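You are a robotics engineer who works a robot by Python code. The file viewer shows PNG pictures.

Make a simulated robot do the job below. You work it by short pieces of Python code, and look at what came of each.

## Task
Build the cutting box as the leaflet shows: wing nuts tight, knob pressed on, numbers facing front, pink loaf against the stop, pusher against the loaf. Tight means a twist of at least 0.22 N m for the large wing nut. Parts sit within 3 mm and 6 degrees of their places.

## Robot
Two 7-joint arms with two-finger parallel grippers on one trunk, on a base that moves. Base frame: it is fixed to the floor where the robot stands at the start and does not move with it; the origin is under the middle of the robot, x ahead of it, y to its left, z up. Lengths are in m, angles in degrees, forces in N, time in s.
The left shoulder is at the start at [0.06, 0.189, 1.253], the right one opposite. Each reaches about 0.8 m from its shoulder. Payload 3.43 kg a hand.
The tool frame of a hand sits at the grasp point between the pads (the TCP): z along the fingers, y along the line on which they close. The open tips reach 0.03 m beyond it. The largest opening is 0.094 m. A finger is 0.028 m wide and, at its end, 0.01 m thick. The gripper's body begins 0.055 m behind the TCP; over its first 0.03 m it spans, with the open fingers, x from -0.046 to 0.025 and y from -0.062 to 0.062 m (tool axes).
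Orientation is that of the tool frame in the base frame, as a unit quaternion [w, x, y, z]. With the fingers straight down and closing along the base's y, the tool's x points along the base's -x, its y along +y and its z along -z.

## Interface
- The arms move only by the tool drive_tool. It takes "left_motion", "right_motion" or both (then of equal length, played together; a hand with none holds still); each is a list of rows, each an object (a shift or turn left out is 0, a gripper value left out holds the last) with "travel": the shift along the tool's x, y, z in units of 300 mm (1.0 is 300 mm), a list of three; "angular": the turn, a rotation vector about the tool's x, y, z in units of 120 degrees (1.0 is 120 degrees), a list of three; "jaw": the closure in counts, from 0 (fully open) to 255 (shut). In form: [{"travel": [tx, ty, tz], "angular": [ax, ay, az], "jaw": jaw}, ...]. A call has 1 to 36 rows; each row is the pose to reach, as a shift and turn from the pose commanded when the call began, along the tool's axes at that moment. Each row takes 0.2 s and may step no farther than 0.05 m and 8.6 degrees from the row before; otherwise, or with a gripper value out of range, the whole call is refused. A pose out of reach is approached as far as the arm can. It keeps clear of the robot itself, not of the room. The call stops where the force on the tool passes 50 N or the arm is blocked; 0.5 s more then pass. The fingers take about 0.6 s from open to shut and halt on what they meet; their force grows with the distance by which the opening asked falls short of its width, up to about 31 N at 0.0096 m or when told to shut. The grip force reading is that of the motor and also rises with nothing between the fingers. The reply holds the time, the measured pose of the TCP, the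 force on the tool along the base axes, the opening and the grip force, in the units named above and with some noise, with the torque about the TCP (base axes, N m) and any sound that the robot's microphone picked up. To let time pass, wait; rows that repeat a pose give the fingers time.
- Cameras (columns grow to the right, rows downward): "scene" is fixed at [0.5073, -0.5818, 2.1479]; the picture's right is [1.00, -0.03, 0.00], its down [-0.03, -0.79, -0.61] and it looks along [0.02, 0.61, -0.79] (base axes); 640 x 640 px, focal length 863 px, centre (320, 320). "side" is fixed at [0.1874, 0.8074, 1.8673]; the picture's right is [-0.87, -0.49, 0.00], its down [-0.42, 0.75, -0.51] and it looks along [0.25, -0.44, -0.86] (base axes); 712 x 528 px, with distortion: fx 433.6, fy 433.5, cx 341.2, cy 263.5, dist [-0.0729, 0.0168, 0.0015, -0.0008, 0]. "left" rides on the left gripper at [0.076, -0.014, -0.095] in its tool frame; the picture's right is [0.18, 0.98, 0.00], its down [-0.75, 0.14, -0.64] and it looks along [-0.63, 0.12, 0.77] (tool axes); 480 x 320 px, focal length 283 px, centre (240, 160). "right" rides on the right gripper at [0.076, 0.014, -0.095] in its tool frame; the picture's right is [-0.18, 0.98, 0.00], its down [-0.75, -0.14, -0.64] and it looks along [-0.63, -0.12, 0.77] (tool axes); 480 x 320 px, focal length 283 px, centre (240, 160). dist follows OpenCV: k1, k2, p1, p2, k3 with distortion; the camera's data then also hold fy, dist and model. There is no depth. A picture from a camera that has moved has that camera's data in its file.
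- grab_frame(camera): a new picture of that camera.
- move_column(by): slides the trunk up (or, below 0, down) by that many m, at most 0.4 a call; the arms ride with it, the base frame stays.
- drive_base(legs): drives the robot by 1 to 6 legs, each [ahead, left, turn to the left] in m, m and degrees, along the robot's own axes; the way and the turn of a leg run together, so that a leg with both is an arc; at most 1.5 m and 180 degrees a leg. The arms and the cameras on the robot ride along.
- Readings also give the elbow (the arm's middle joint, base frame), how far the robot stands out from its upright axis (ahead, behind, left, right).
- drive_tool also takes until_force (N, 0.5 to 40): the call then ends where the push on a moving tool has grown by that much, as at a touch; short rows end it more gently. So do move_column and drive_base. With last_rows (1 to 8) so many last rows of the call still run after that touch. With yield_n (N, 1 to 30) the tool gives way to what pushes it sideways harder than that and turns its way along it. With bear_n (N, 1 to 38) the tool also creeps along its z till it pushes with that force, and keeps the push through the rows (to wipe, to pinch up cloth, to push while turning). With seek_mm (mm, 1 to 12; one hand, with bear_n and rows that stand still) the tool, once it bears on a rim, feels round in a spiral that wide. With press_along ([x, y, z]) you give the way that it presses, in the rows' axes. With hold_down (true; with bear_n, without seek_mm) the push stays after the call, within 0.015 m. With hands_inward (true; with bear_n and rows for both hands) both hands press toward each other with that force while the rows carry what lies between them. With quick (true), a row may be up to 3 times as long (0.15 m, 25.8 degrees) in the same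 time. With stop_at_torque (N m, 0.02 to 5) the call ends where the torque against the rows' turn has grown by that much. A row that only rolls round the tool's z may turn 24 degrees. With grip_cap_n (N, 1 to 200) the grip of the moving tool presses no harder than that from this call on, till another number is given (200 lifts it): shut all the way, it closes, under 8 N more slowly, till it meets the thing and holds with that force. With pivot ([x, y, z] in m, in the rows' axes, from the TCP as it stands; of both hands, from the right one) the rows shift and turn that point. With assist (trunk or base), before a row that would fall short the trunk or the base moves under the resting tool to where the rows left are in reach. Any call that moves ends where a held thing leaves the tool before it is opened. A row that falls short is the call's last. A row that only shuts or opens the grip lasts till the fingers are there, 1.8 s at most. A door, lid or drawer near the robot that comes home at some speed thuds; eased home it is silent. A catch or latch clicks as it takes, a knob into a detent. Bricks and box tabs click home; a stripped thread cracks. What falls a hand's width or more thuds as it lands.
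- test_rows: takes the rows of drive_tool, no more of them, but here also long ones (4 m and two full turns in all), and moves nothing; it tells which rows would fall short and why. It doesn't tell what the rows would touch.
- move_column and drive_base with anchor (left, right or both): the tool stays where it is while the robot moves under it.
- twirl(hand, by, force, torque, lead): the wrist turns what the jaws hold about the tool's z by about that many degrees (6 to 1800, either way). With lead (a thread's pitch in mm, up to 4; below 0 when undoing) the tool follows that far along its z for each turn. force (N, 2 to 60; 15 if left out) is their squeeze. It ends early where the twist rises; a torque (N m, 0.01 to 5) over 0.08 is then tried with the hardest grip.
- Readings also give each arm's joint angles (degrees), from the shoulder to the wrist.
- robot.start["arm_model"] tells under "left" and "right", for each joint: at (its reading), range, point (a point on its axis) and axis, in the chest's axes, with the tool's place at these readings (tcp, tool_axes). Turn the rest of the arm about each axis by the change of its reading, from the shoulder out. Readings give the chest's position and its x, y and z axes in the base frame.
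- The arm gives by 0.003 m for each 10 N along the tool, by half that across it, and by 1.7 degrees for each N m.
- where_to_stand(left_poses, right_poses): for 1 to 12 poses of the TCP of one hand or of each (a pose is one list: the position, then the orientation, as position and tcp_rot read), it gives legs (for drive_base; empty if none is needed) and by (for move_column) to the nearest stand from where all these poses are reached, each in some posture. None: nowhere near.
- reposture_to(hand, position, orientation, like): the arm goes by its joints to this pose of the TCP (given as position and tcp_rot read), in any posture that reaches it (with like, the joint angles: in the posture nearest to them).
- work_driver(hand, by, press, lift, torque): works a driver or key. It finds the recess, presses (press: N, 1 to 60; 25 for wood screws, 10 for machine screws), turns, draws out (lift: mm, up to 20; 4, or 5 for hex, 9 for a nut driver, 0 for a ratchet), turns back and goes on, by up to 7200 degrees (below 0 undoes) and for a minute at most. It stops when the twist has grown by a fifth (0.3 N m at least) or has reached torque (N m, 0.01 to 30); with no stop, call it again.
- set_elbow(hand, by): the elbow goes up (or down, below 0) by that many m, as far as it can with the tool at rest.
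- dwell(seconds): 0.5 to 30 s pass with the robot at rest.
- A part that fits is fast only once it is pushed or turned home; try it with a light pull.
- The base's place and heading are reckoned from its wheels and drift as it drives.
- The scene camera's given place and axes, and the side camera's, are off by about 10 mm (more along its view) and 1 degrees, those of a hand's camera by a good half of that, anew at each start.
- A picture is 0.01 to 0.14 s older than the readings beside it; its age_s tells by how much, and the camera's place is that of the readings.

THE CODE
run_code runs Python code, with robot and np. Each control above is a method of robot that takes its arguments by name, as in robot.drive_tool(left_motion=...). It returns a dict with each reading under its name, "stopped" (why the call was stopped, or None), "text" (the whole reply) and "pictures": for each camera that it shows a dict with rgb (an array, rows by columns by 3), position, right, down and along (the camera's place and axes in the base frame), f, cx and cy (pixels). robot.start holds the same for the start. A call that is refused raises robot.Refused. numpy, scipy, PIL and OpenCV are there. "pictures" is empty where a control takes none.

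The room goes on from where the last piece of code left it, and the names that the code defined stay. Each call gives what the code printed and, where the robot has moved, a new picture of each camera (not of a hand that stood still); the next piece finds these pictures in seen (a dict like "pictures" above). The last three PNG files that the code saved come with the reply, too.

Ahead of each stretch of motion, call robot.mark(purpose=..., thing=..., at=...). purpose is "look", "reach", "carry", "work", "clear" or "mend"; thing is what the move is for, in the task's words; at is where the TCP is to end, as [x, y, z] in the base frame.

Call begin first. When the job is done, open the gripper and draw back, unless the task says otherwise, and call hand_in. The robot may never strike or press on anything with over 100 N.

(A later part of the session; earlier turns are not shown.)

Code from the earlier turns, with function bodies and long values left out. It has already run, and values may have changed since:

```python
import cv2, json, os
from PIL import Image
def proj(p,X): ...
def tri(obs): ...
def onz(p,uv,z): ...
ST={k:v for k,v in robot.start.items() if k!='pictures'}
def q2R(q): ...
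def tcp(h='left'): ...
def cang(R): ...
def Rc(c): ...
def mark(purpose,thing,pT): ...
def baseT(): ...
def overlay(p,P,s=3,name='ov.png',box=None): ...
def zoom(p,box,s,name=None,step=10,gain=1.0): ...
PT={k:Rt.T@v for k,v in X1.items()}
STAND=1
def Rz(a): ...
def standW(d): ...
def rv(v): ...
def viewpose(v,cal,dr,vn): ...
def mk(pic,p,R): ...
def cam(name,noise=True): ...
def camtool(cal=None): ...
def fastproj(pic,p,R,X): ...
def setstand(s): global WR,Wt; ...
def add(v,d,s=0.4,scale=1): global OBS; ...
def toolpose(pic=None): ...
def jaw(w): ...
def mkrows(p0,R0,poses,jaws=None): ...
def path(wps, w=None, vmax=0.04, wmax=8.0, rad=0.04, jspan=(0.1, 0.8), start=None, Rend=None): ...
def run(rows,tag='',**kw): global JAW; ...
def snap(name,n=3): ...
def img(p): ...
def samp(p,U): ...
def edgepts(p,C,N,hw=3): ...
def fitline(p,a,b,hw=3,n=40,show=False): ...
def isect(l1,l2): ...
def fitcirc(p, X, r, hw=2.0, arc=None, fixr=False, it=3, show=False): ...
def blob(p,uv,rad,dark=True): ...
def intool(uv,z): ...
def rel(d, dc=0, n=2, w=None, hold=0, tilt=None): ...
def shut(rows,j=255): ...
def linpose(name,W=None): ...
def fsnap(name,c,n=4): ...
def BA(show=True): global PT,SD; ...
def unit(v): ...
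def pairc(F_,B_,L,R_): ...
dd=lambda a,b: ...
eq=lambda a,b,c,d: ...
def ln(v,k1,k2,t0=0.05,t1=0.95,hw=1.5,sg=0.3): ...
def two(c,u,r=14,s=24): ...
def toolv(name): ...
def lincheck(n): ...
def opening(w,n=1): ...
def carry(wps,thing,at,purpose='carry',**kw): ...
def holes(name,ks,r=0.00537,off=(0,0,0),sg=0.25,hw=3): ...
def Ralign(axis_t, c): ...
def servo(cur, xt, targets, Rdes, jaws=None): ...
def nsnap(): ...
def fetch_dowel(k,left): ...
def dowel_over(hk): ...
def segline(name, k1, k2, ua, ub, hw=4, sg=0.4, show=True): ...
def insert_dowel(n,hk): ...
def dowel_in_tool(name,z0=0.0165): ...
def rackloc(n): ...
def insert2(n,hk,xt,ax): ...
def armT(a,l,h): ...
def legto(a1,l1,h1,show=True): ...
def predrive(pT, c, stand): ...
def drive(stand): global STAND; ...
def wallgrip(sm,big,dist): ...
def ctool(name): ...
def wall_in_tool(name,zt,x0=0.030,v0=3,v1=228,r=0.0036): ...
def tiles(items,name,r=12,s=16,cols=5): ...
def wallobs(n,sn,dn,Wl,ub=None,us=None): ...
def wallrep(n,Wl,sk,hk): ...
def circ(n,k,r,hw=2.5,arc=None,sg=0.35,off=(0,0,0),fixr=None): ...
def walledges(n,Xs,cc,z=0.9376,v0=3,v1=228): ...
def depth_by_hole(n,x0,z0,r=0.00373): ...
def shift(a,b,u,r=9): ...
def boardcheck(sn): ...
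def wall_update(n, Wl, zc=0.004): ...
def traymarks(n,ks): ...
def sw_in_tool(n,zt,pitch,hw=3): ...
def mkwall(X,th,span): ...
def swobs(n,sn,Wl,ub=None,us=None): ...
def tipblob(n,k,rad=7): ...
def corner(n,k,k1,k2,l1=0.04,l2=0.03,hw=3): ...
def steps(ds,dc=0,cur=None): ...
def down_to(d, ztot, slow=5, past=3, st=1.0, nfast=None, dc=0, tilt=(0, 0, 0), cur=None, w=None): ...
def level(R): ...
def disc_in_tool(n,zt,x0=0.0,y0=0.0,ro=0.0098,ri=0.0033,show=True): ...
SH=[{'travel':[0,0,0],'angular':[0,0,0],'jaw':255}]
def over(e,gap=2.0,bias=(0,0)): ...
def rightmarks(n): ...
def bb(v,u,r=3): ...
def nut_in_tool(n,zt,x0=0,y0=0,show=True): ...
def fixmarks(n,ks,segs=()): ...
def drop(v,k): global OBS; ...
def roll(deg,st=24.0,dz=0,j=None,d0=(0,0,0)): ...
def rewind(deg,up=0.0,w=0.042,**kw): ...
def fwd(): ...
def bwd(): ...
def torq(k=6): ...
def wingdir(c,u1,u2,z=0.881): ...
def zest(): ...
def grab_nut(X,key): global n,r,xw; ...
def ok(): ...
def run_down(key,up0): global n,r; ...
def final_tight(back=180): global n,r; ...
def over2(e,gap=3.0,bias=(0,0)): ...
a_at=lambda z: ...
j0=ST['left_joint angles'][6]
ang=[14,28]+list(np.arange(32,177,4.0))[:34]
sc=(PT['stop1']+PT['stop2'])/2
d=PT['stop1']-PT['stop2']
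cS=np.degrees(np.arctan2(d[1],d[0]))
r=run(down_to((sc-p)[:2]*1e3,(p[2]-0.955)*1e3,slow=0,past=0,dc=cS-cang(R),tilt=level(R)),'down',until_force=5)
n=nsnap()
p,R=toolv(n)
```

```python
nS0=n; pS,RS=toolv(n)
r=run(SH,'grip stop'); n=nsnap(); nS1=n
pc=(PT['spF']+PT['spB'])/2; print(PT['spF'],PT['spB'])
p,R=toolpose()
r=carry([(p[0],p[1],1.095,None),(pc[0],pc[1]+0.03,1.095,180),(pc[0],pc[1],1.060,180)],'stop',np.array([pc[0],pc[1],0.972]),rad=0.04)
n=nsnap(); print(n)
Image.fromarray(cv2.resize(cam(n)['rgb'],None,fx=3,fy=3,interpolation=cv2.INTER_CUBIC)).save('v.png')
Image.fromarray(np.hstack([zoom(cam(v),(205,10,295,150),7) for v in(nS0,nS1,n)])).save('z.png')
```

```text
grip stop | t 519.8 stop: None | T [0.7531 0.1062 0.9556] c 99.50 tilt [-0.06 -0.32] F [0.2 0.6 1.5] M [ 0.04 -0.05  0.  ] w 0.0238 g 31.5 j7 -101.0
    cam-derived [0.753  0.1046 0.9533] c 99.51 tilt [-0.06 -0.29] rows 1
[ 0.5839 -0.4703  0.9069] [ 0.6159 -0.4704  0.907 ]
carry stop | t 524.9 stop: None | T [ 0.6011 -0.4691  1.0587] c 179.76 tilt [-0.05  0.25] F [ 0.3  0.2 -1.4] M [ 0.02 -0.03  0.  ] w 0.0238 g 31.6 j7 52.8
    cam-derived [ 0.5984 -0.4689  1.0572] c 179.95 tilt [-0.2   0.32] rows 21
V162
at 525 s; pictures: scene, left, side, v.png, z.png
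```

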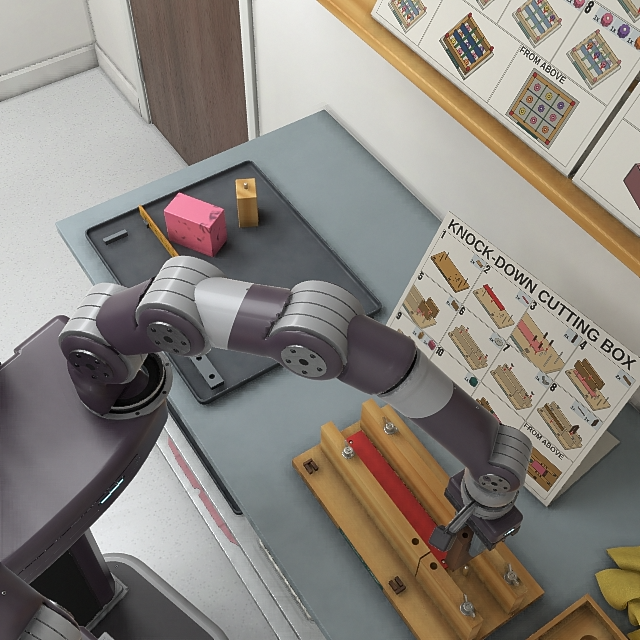

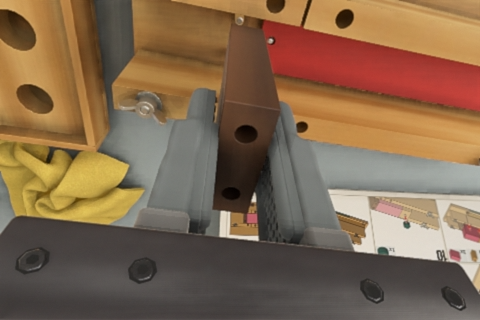

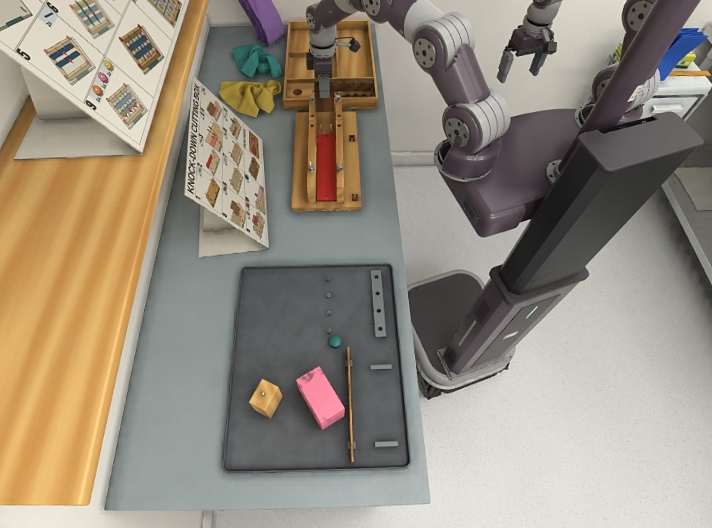

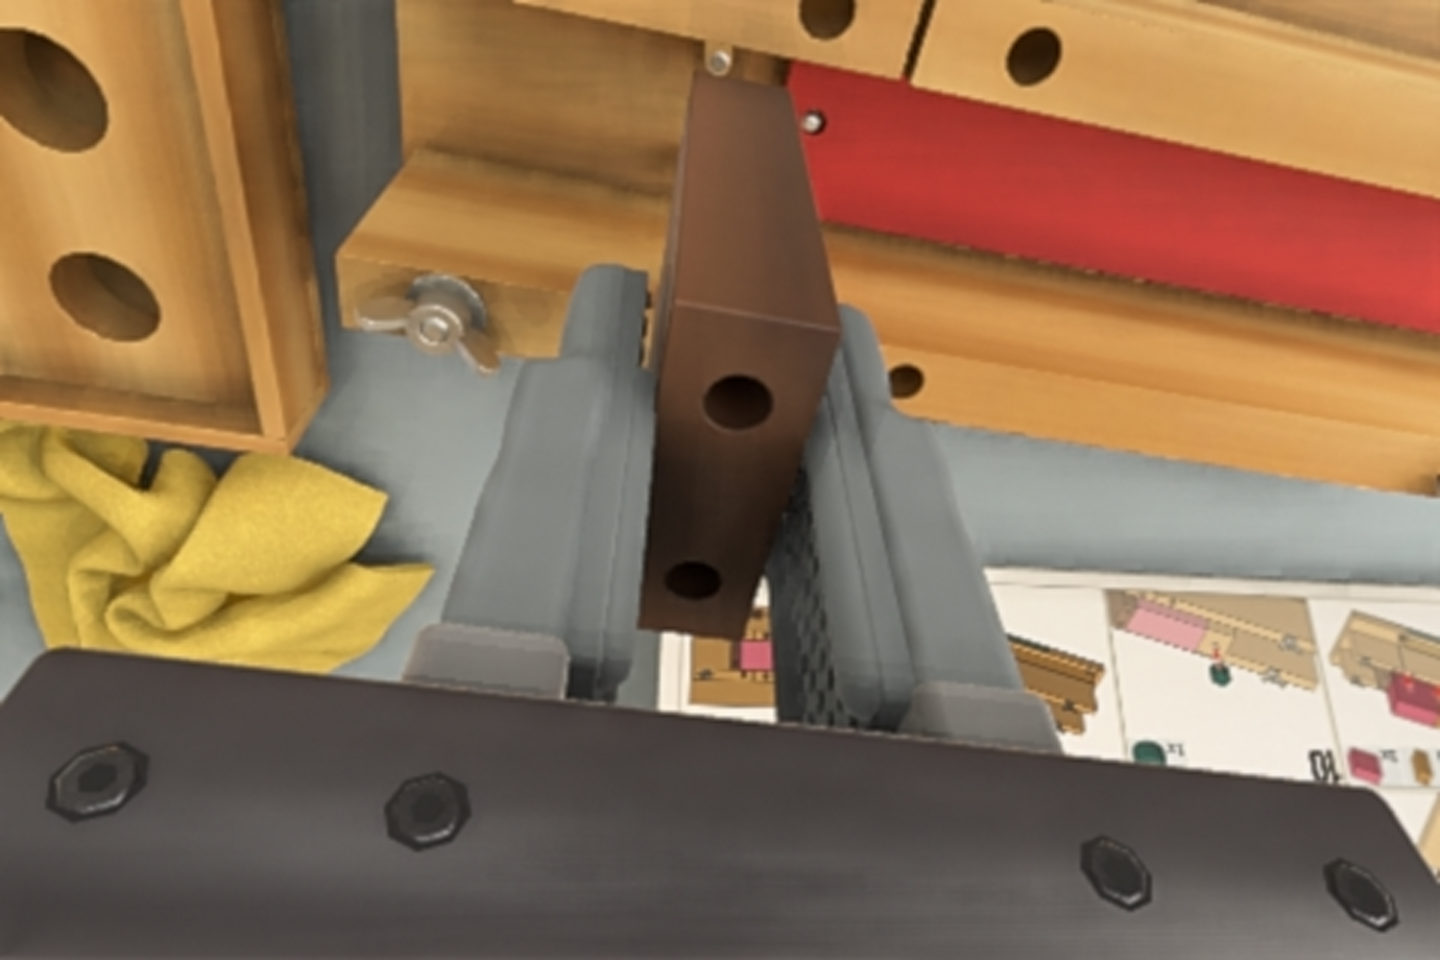

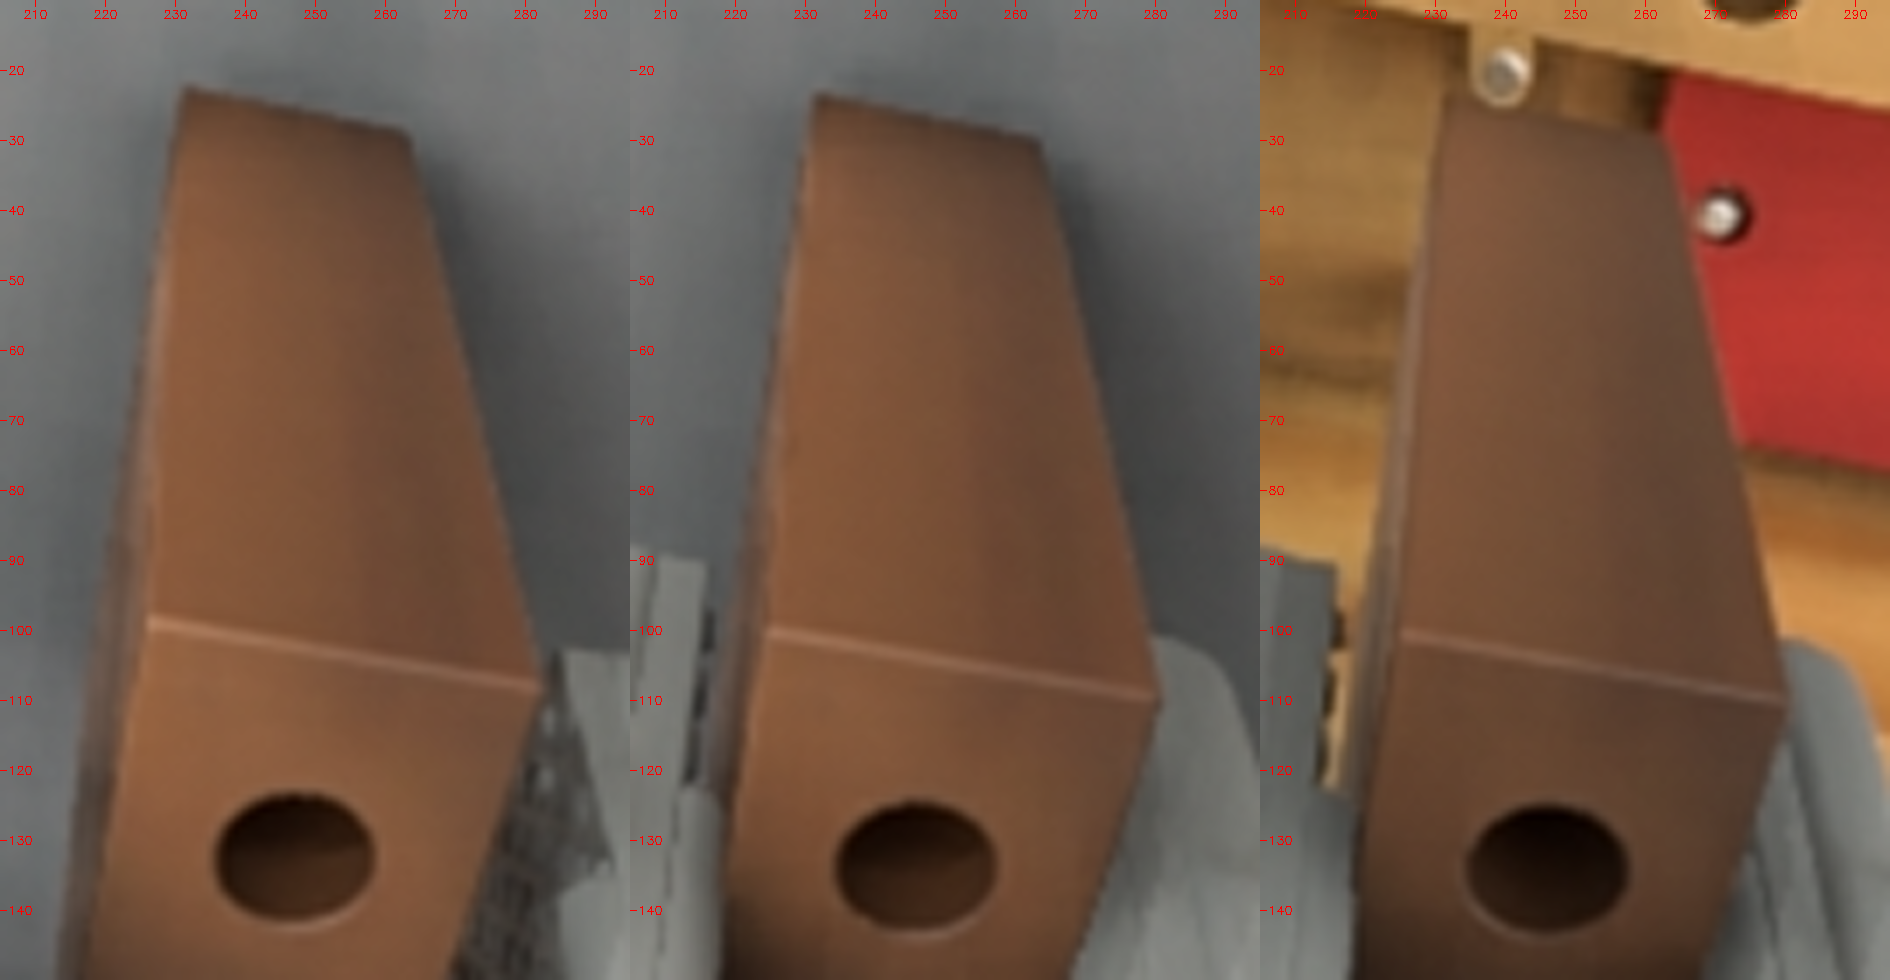

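```python
c=cam(n); print(proj(c,[PT['spF'],PT['pinRt'],PT['sBRt']]))
add(n,{'spF':(239.5,20.8),'pinRt':(270.5,40.7),'sBRt':(144.6,109.0)},0.4); BA(show=False)
circ(n,'WF',0.0054,hw=4); circ(n,'XF',0.0054,hw=3,arc=(-70,70)); BA(show=False)
top0=RS.T@(sc-pS); dn=RS.T@np.array([0,0,-1.0]); Stop=top0+[-0.00065,-0.0003,0]; Sfoot=top0+0.0951*dn+[-0.00065,0.0001,0]; Sax=(Sfoot-Stop)/np.linalg.norm(Sfoot-Stop); print(Stop,Sfoot)
def stoprep(n):
    p,R=toolv(n); f=p+R@Sfoot; pc=(PT['spF']+PT['spB'])/2; d=PT['spF']-PT['spB']; e=(f-pc)*1e3
    print('tool',p,'c %.2f'%cang(R),'pins c %.2f'%(np.degrees(np.arctan2(d[1],d[0]))%360),'lean',np.degrees((R@Sax)[:2]).round(2),'foot - pins',e.round(2)); return e
e=stoprep(n)
```

```text
[[238.4026  23.2717]
 [269.033   43.5694]
 [143.0229 113.4846]]
circ [ 0.5593 -0.4089  0.9573] d 11.09 mm mad 0.03 mm
circ [ 0.559  -0.4536  0.9576] d 10.80 mm mad 0.06 mm
[ 0.0001 -0.0002 -0.0051] [0.0006 0.0003 0.09  ]
tool [ 0.6003 -0.4697  1.0585] c 180.06 pins c 179.93 lean [-0.41  0.6 ] foot - pins [-0.46  1.45 61.55]
at 525 s; pictures: none, as the robot has not moved
```

```python
print('liner end',onz(cam('V147'),(130.5,79.5),0.887),onz(cam('V147'),(191,106),0.887))
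pc=(PT['spF']+PT['spB'])/2; Rd=Ralign(Sax,179.95)
rows=servo(toolv(n),Sfoot,[(pc+[0,0,0.054],2),(pc+[0,0,0.004],10)],Rd)
mark('carry','stop',pc+[0,0,0.065])
r=run(rows,'over pins',until_force=4)
n=nsnap(); print(n)
Image.fromarray(cv2.resize(cam(n)['rgb'],None,fx=3,fy=3,interpolation=cv2.INTER_CUBIC)).save('v.png')
c=cam(n); print(proj(c,[PT['pinRt'],PT['sBRt'],PT['sFRt'],PT['XF'],PT['WF']]))
```

```text
liner end [ 0.6274 -0.4492  0.887 ] [ 0.5716 -0.4488  0.887 ]
over pins | t 527.7 stop: None | T [ 0.6005 -0.4701  1.0022] c 179.96 tilt [ 0.47 -0.  ] F [-0.4 -0.3 -0.3] M [ 0.01  0.02 -0.01] w 0.0238 g 31.4 j7 53.3
    cam-derived [ 0.5994 -0.4714  1.0012] c 179.96 tilt [0.33 0.04] rows 12
V163
[[280.8351  66.0953]
 [123.2624 162.35  ]
 [108.3231   5.0772]
 [293.1522  32.9794]
 [384.5234  52.5647]]
at 528 s; pictures: scene, left, side, v.png
```

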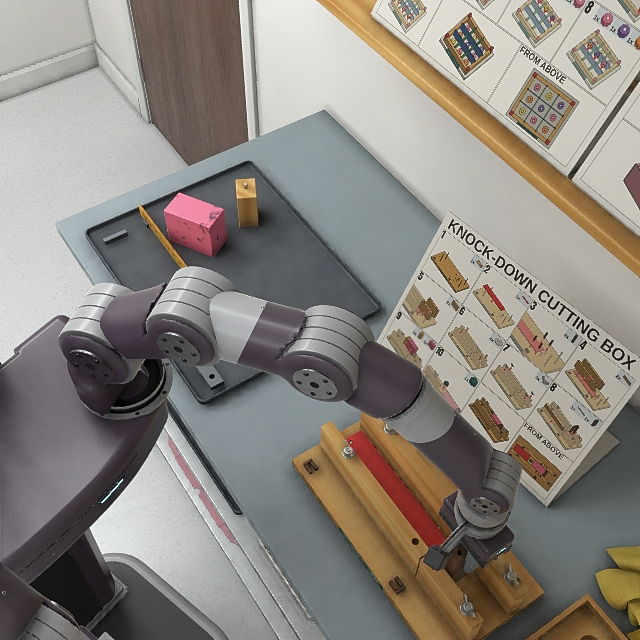

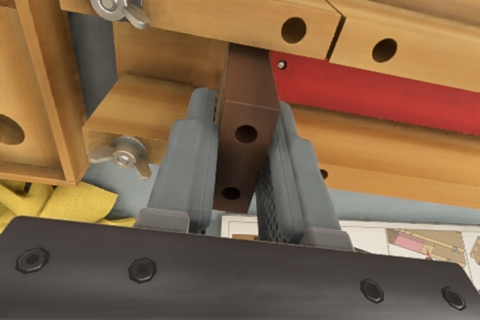

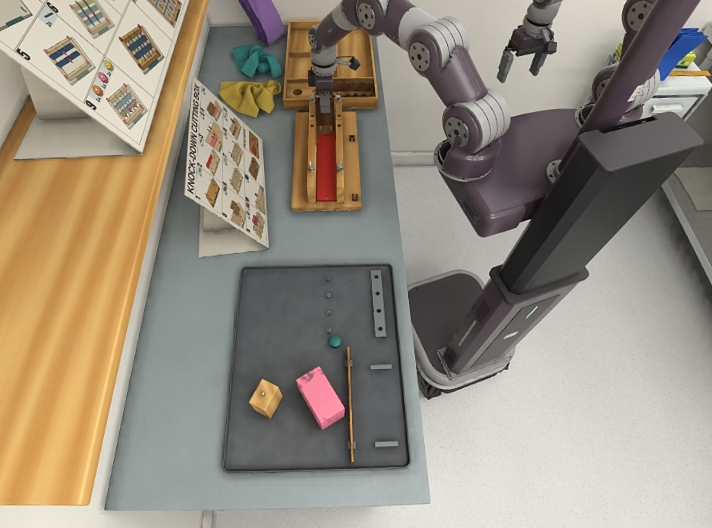

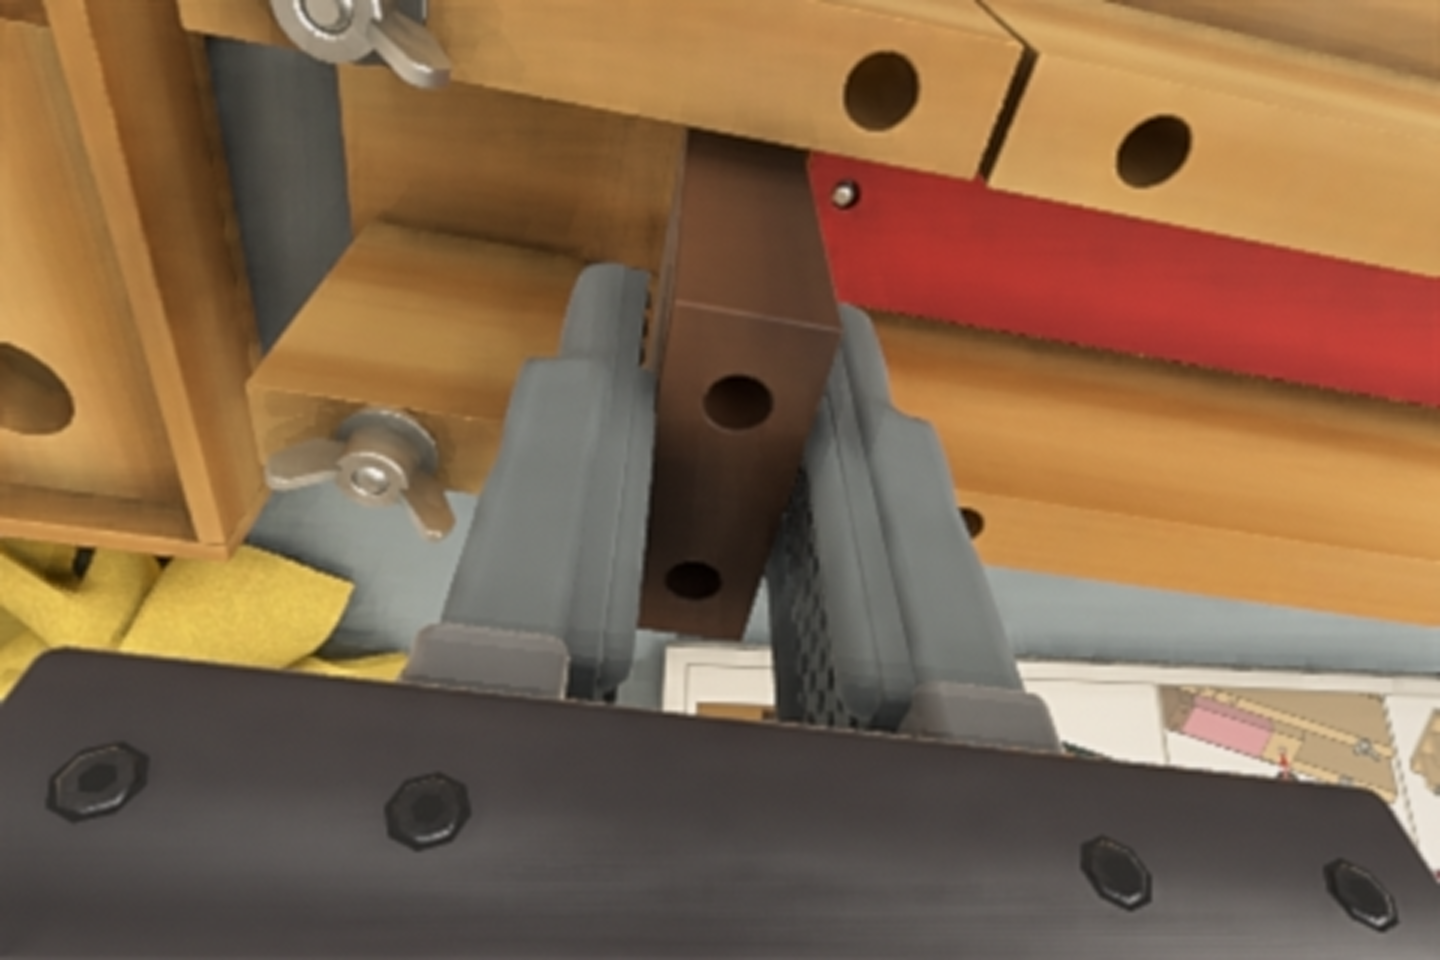

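```python
add(n,{'pinRt':(281.2,64.7),'sBRt':(123.4,160.3),'sFRt':(108.7,2.7)},0.5); circ(n,'WF',0.0054,hw=4); circ(n,'XF',0.0054,hw=4); BA(show=False)
e=stoprep(n); assert np.hypot(*e[:2])<2
zs=np.r_[1.8,3.6,5.2,6.8,9,13,17.5,22,e[2]+22.5,e[2]+24,e[2]+25.5,e[2]+27,e[2]+28.5]
r=run(steps([(-e[0],-e[1],-z) for z in zs]),'seat stop',until_force=6)
n=nsnap(); print(n); p,R=toolpose(); print('foot',p+R@Sfoot,zest()-Sfoot[2])
Image.fromarray(cv2.resize(cam(n)['rgb'],None,fx=3,fy=3,interpolation=cv2.INTER_CUBIC)).save('v.png')
```

```text
circ [ 0.5585 -0.4097  0.9573] d 11.15 mm mad 0.04 mm
circ [ 0.558  -0.454   0.9572] d 11.16 mm mad 0.04 mm
tool [ 0.6001 -0.4714  1.0019] c 179.99 pins c 179.93 lean [0.08 0.34] foot - pins [ 0.11 -0.7   4.95]
seat stop | t 530.9 stop: stopped in row 13 (left hand): the force on the tool changed by as much as was asked; the commanded pose now lies on the row's line, as far along as the tool got | T [ 0.5988 -0.4689  0.974 ] c 179.97 tilt [ 0.58 -0.03] F [-0.1 -0.5  1.3] M [0.01 0.03 0.  ] w 0.0238 g 31.3 j7 53.4
    ["stopped in row 13 (left hand): the force on the tool changed by as much as was asked; the commanded pose now lies on the row's line, as far along as the tool got"]
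    cam-derived [ 0.5987 -0.4718  0.9729] c 179.83 tilt [ 0.57 -0.2 ] rows 13
V164
foot [ 0.599  -0.4717  0.8829] 0.8827705704158267
at 531 s; pictures: scene, left, side, v.png
```

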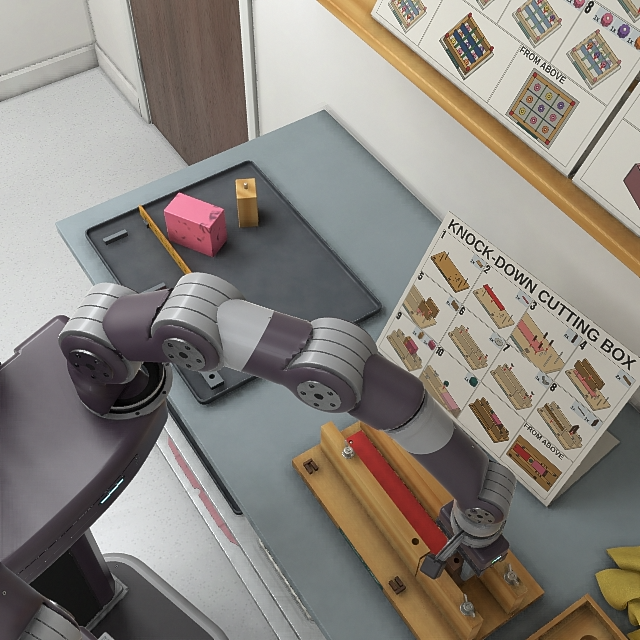

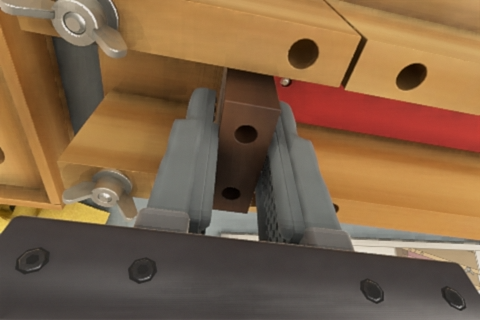

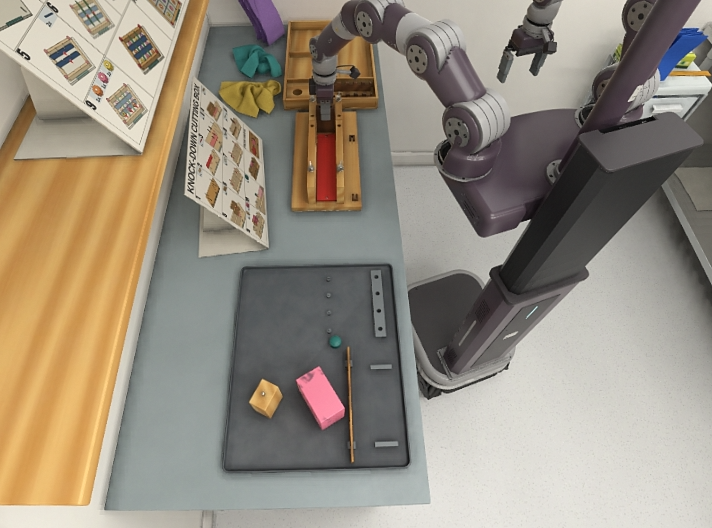

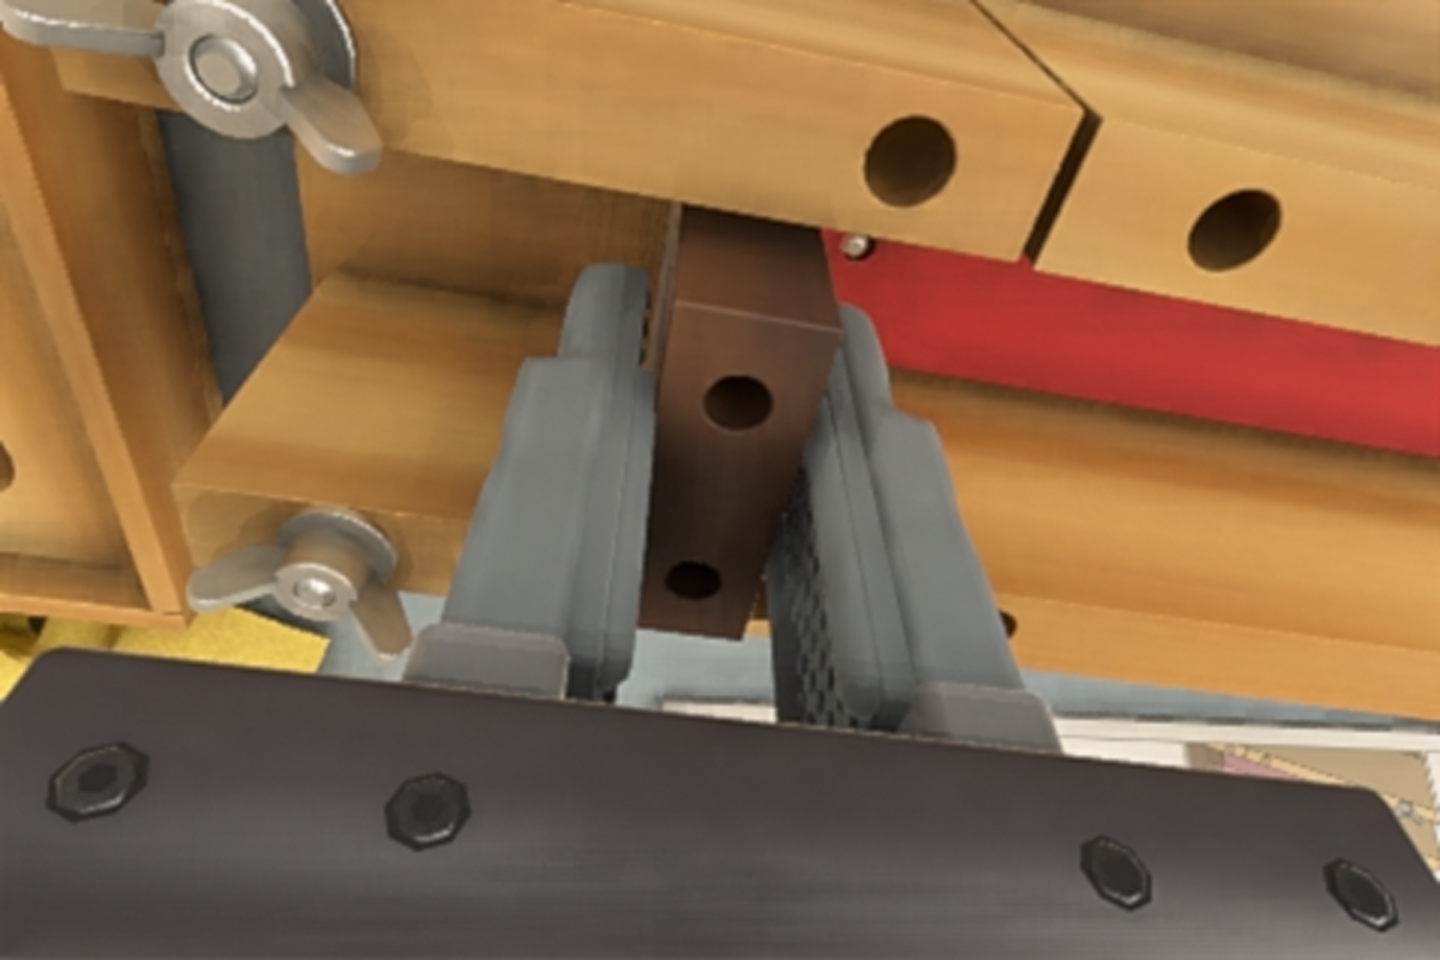

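```python
import inspect
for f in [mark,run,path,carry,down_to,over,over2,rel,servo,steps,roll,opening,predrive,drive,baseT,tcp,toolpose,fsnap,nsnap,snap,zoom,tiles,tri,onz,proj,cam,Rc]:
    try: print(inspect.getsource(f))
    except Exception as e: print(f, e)
print(tcp(), cang(), baseT())
```

```text
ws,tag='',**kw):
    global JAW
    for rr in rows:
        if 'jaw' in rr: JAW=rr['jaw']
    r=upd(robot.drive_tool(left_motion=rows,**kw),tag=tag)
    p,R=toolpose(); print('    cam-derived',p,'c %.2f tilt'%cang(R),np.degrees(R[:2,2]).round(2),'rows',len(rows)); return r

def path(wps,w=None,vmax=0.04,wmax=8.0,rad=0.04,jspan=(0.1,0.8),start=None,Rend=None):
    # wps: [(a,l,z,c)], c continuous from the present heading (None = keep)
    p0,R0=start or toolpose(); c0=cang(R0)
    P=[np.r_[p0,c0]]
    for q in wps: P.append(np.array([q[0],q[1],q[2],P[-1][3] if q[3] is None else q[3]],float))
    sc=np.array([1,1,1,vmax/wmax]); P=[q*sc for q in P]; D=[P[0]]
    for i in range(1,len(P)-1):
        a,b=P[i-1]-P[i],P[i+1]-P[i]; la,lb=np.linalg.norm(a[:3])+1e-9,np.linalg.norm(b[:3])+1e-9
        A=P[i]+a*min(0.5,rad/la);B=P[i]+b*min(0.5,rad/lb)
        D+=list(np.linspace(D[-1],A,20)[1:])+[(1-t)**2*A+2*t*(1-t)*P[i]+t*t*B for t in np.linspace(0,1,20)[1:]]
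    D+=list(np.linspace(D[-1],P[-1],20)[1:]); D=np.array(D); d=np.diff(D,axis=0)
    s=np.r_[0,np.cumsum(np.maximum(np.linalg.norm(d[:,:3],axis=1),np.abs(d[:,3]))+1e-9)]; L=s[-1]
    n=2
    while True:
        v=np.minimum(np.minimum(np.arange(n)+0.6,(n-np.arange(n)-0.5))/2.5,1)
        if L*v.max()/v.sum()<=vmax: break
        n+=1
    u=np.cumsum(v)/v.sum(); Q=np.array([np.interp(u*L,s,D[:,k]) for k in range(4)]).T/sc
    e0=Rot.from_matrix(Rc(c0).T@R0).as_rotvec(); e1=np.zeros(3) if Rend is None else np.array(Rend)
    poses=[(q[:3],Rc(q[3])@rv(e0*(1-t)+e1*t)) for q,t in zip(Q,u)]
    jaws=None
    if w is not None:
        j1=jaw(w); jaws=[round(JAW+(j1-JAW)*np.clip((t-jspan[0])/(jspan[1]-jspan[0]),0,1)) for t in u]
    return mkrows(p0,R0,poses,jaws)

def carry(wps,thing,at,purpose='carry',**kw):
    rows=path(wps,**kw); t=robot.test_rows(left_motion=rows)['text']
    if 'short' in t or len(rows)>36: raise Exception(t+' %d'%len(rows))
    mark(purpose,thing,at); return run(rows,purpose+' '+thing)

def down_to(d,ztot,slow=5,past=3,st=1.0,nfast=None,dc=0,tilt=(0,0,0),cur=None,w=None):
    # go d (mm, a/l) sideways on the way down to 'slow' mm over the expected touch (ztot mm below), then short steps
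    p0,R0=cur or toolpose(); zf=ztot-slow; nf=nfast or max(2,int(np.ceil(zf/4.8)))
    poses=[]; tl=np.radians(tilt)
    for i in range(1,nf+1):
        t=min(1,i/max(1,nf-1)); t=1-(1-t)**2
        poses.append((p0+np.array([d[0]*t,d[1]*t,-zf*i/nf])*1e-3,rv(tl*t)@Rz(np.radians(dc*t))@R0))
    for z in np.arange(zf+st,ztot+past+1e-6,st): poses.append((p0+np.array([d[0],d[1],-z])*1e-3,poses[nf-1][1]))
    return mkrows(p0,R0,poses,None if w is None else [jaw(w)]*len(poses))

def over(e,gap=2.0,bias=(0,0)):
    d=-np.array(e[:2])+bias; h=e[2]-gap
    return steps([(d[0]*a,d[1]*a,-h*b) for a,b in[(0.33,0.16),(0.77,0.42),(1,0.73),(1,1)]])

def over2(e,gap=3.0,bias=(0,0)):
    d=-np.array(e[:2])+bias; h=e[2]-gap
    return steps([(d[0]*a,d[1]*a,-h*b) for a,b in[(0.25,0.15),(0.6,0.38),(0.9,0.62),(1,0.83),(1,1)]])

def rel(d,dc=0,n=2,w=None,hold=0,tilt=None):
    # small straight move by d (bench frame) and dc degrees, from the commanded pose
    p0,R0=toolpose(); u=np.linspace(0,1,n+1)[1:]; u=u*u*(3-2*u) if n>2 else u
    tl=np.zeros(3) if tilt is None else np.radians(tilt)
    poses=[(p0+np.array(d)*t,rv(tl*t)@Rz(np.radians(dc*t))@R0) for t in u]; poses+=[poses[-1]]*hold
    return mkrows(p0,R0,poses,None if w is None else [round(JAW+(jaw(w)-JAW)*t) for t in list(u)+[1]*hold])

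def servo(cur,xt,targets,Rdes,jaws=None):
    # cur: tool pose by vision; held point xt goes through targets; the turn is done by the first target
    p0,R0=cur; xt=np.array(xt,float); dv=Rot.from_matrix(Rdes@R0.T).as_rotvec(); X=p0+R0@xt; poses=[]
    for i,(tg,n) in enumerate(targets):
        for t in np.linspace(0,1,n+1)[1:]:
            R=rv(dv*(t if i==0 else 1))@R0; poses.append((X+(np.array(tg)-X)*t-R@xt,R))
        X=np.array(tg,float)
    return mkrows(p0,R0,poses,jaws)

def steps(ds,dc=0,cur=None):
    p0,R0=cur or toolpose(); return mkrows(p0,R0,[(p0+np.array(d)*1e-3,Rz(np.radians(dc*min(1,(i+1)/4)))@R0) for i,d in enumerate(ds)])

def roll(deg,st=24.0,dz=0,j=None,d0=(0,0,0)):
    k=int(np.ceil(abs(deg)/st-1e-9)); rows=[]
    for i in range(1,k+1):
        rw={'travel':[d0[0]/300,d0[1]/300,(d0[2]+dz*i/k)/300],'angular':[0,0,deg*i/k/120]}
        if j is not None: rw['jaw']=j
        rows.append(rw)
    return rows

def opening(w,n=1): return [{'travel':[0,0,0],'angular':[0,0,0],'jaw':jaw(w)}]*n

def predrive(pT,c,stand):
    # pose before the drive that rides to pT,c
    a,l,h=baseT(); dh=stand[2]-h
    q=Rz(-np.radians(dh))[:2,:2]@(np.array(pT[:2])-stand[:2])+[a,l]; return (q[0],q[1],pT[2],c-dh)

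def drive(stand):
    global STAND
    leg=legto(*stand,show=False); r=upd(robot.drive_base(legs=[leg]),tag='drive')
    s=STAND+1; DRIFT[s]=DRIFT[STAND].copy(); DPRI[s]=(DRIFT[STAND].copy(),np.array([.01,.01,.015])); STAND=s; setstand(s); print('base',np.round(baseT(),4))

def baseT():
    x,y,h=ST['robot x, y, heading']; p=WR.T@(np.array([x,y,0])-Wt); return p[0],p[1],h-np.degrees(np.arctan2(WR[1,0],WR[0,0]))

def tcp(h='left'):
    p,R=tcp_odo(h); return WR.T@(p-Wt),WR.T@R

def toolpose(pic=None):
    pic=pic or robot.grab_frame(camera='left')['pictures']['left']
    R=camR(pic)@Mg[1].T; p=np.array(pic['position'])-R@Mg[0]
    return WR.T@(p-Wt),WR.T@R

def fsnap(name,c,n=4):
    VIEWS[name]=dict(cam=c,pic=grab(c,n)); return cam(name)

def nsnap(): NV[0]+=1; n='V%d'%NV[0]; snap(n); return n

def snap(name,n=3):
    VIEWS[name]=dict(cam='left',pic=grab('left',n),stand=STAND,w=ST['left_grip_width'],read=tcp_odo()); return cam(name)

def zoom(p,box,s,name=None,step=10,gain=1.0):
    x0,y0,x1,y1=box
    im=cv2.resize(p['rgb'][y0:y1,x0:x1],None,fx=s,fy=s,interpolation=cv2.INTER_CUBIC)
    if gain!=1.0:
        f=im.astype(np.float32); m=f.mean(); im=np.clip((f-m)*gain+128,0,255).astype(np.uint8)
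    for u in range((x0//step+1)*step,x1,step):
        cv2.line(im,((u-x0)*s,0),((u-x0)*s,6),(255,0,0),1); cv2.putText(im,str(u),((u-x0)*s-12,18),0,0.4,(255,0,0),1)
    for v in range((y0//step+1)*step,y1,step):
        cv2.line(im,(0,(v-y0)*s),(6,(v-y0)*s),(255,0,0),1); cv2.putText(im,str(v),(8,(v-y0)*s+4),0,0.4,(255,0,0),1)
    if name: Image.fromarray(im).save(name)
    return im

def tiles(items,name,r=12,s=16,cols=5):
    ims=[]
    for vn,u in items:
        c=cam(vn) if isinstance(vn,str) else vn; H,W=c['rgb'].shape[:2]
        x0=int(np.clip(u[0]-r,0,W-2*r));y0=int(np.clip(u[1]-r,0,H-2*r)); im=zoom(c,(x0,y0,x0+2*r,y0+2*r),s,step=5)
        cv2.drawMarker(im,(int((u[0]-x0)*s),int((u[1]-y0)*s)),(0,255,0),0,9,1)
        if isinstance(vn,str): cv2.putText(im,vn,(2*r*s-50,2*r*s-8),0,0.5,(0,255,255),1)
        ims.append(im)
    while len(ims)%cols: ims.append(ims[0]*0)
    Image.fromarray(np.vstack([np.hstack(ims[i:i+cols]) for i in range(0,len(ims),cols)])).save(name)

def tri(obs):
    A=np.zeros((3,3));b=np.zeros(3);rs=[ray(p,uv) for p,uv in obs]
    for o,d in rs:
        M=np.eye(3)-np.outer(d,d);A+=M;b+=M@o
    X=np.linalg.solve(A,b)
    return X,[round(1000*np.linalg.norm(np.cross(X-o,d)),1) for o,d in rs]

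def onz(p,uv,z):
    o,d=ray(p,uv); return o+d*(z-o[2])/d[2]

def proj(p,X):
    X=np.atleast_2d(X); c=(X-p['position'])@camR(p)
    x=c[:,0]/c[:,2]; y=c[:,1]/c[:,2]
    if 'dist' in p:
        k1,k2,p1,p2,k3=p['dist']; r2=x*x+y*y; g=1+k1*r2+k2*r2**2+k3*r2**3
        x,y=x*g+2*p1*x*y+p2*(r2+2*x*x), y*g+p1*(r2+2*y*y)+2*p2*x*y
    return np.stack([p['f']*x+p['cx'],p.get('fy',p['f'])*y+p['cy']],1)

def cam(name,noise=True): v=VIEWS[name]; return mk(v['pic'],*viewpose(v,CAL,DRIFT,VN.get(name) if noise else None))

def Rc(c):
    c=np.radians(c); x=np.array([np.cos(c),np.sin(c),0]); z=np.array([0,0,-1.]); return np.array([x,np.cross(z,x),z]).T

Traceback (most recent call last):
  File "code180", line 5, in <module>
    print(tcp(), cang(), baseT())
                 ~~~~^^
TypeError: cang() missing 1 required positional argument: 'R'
at 531 s; pictures: none, as the robot has not moved
```

```python
p,R=toolpose(); print(p,cang(R),baseT(),STAND)
fsnap('S165','scene'); fsnap('D165','side'); n=nsnap(); print(n)
Image.fromarray(cam('S165')['rgb']).resize((1280,1280),Image.BICUBIC).save('a.png')
Image.fromarray(cam('D165')['rgb']).resize((1424,1056),Image.BICUBIC).save('b.png')
Image.fromarray(cam(n)['rgb']).resize((960,640),Image.BICUBIC).save('c.png')
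```

```text
[ 0.5987 -0.4718  0.9729] 179.82846017775302 (np.float64(0.09609080607183802), np.float64(-0.0635213065970766), np.float64(-71.68768499255246)) 6
V165
at 531 s; pictures: a.png, b.png, c.png
```

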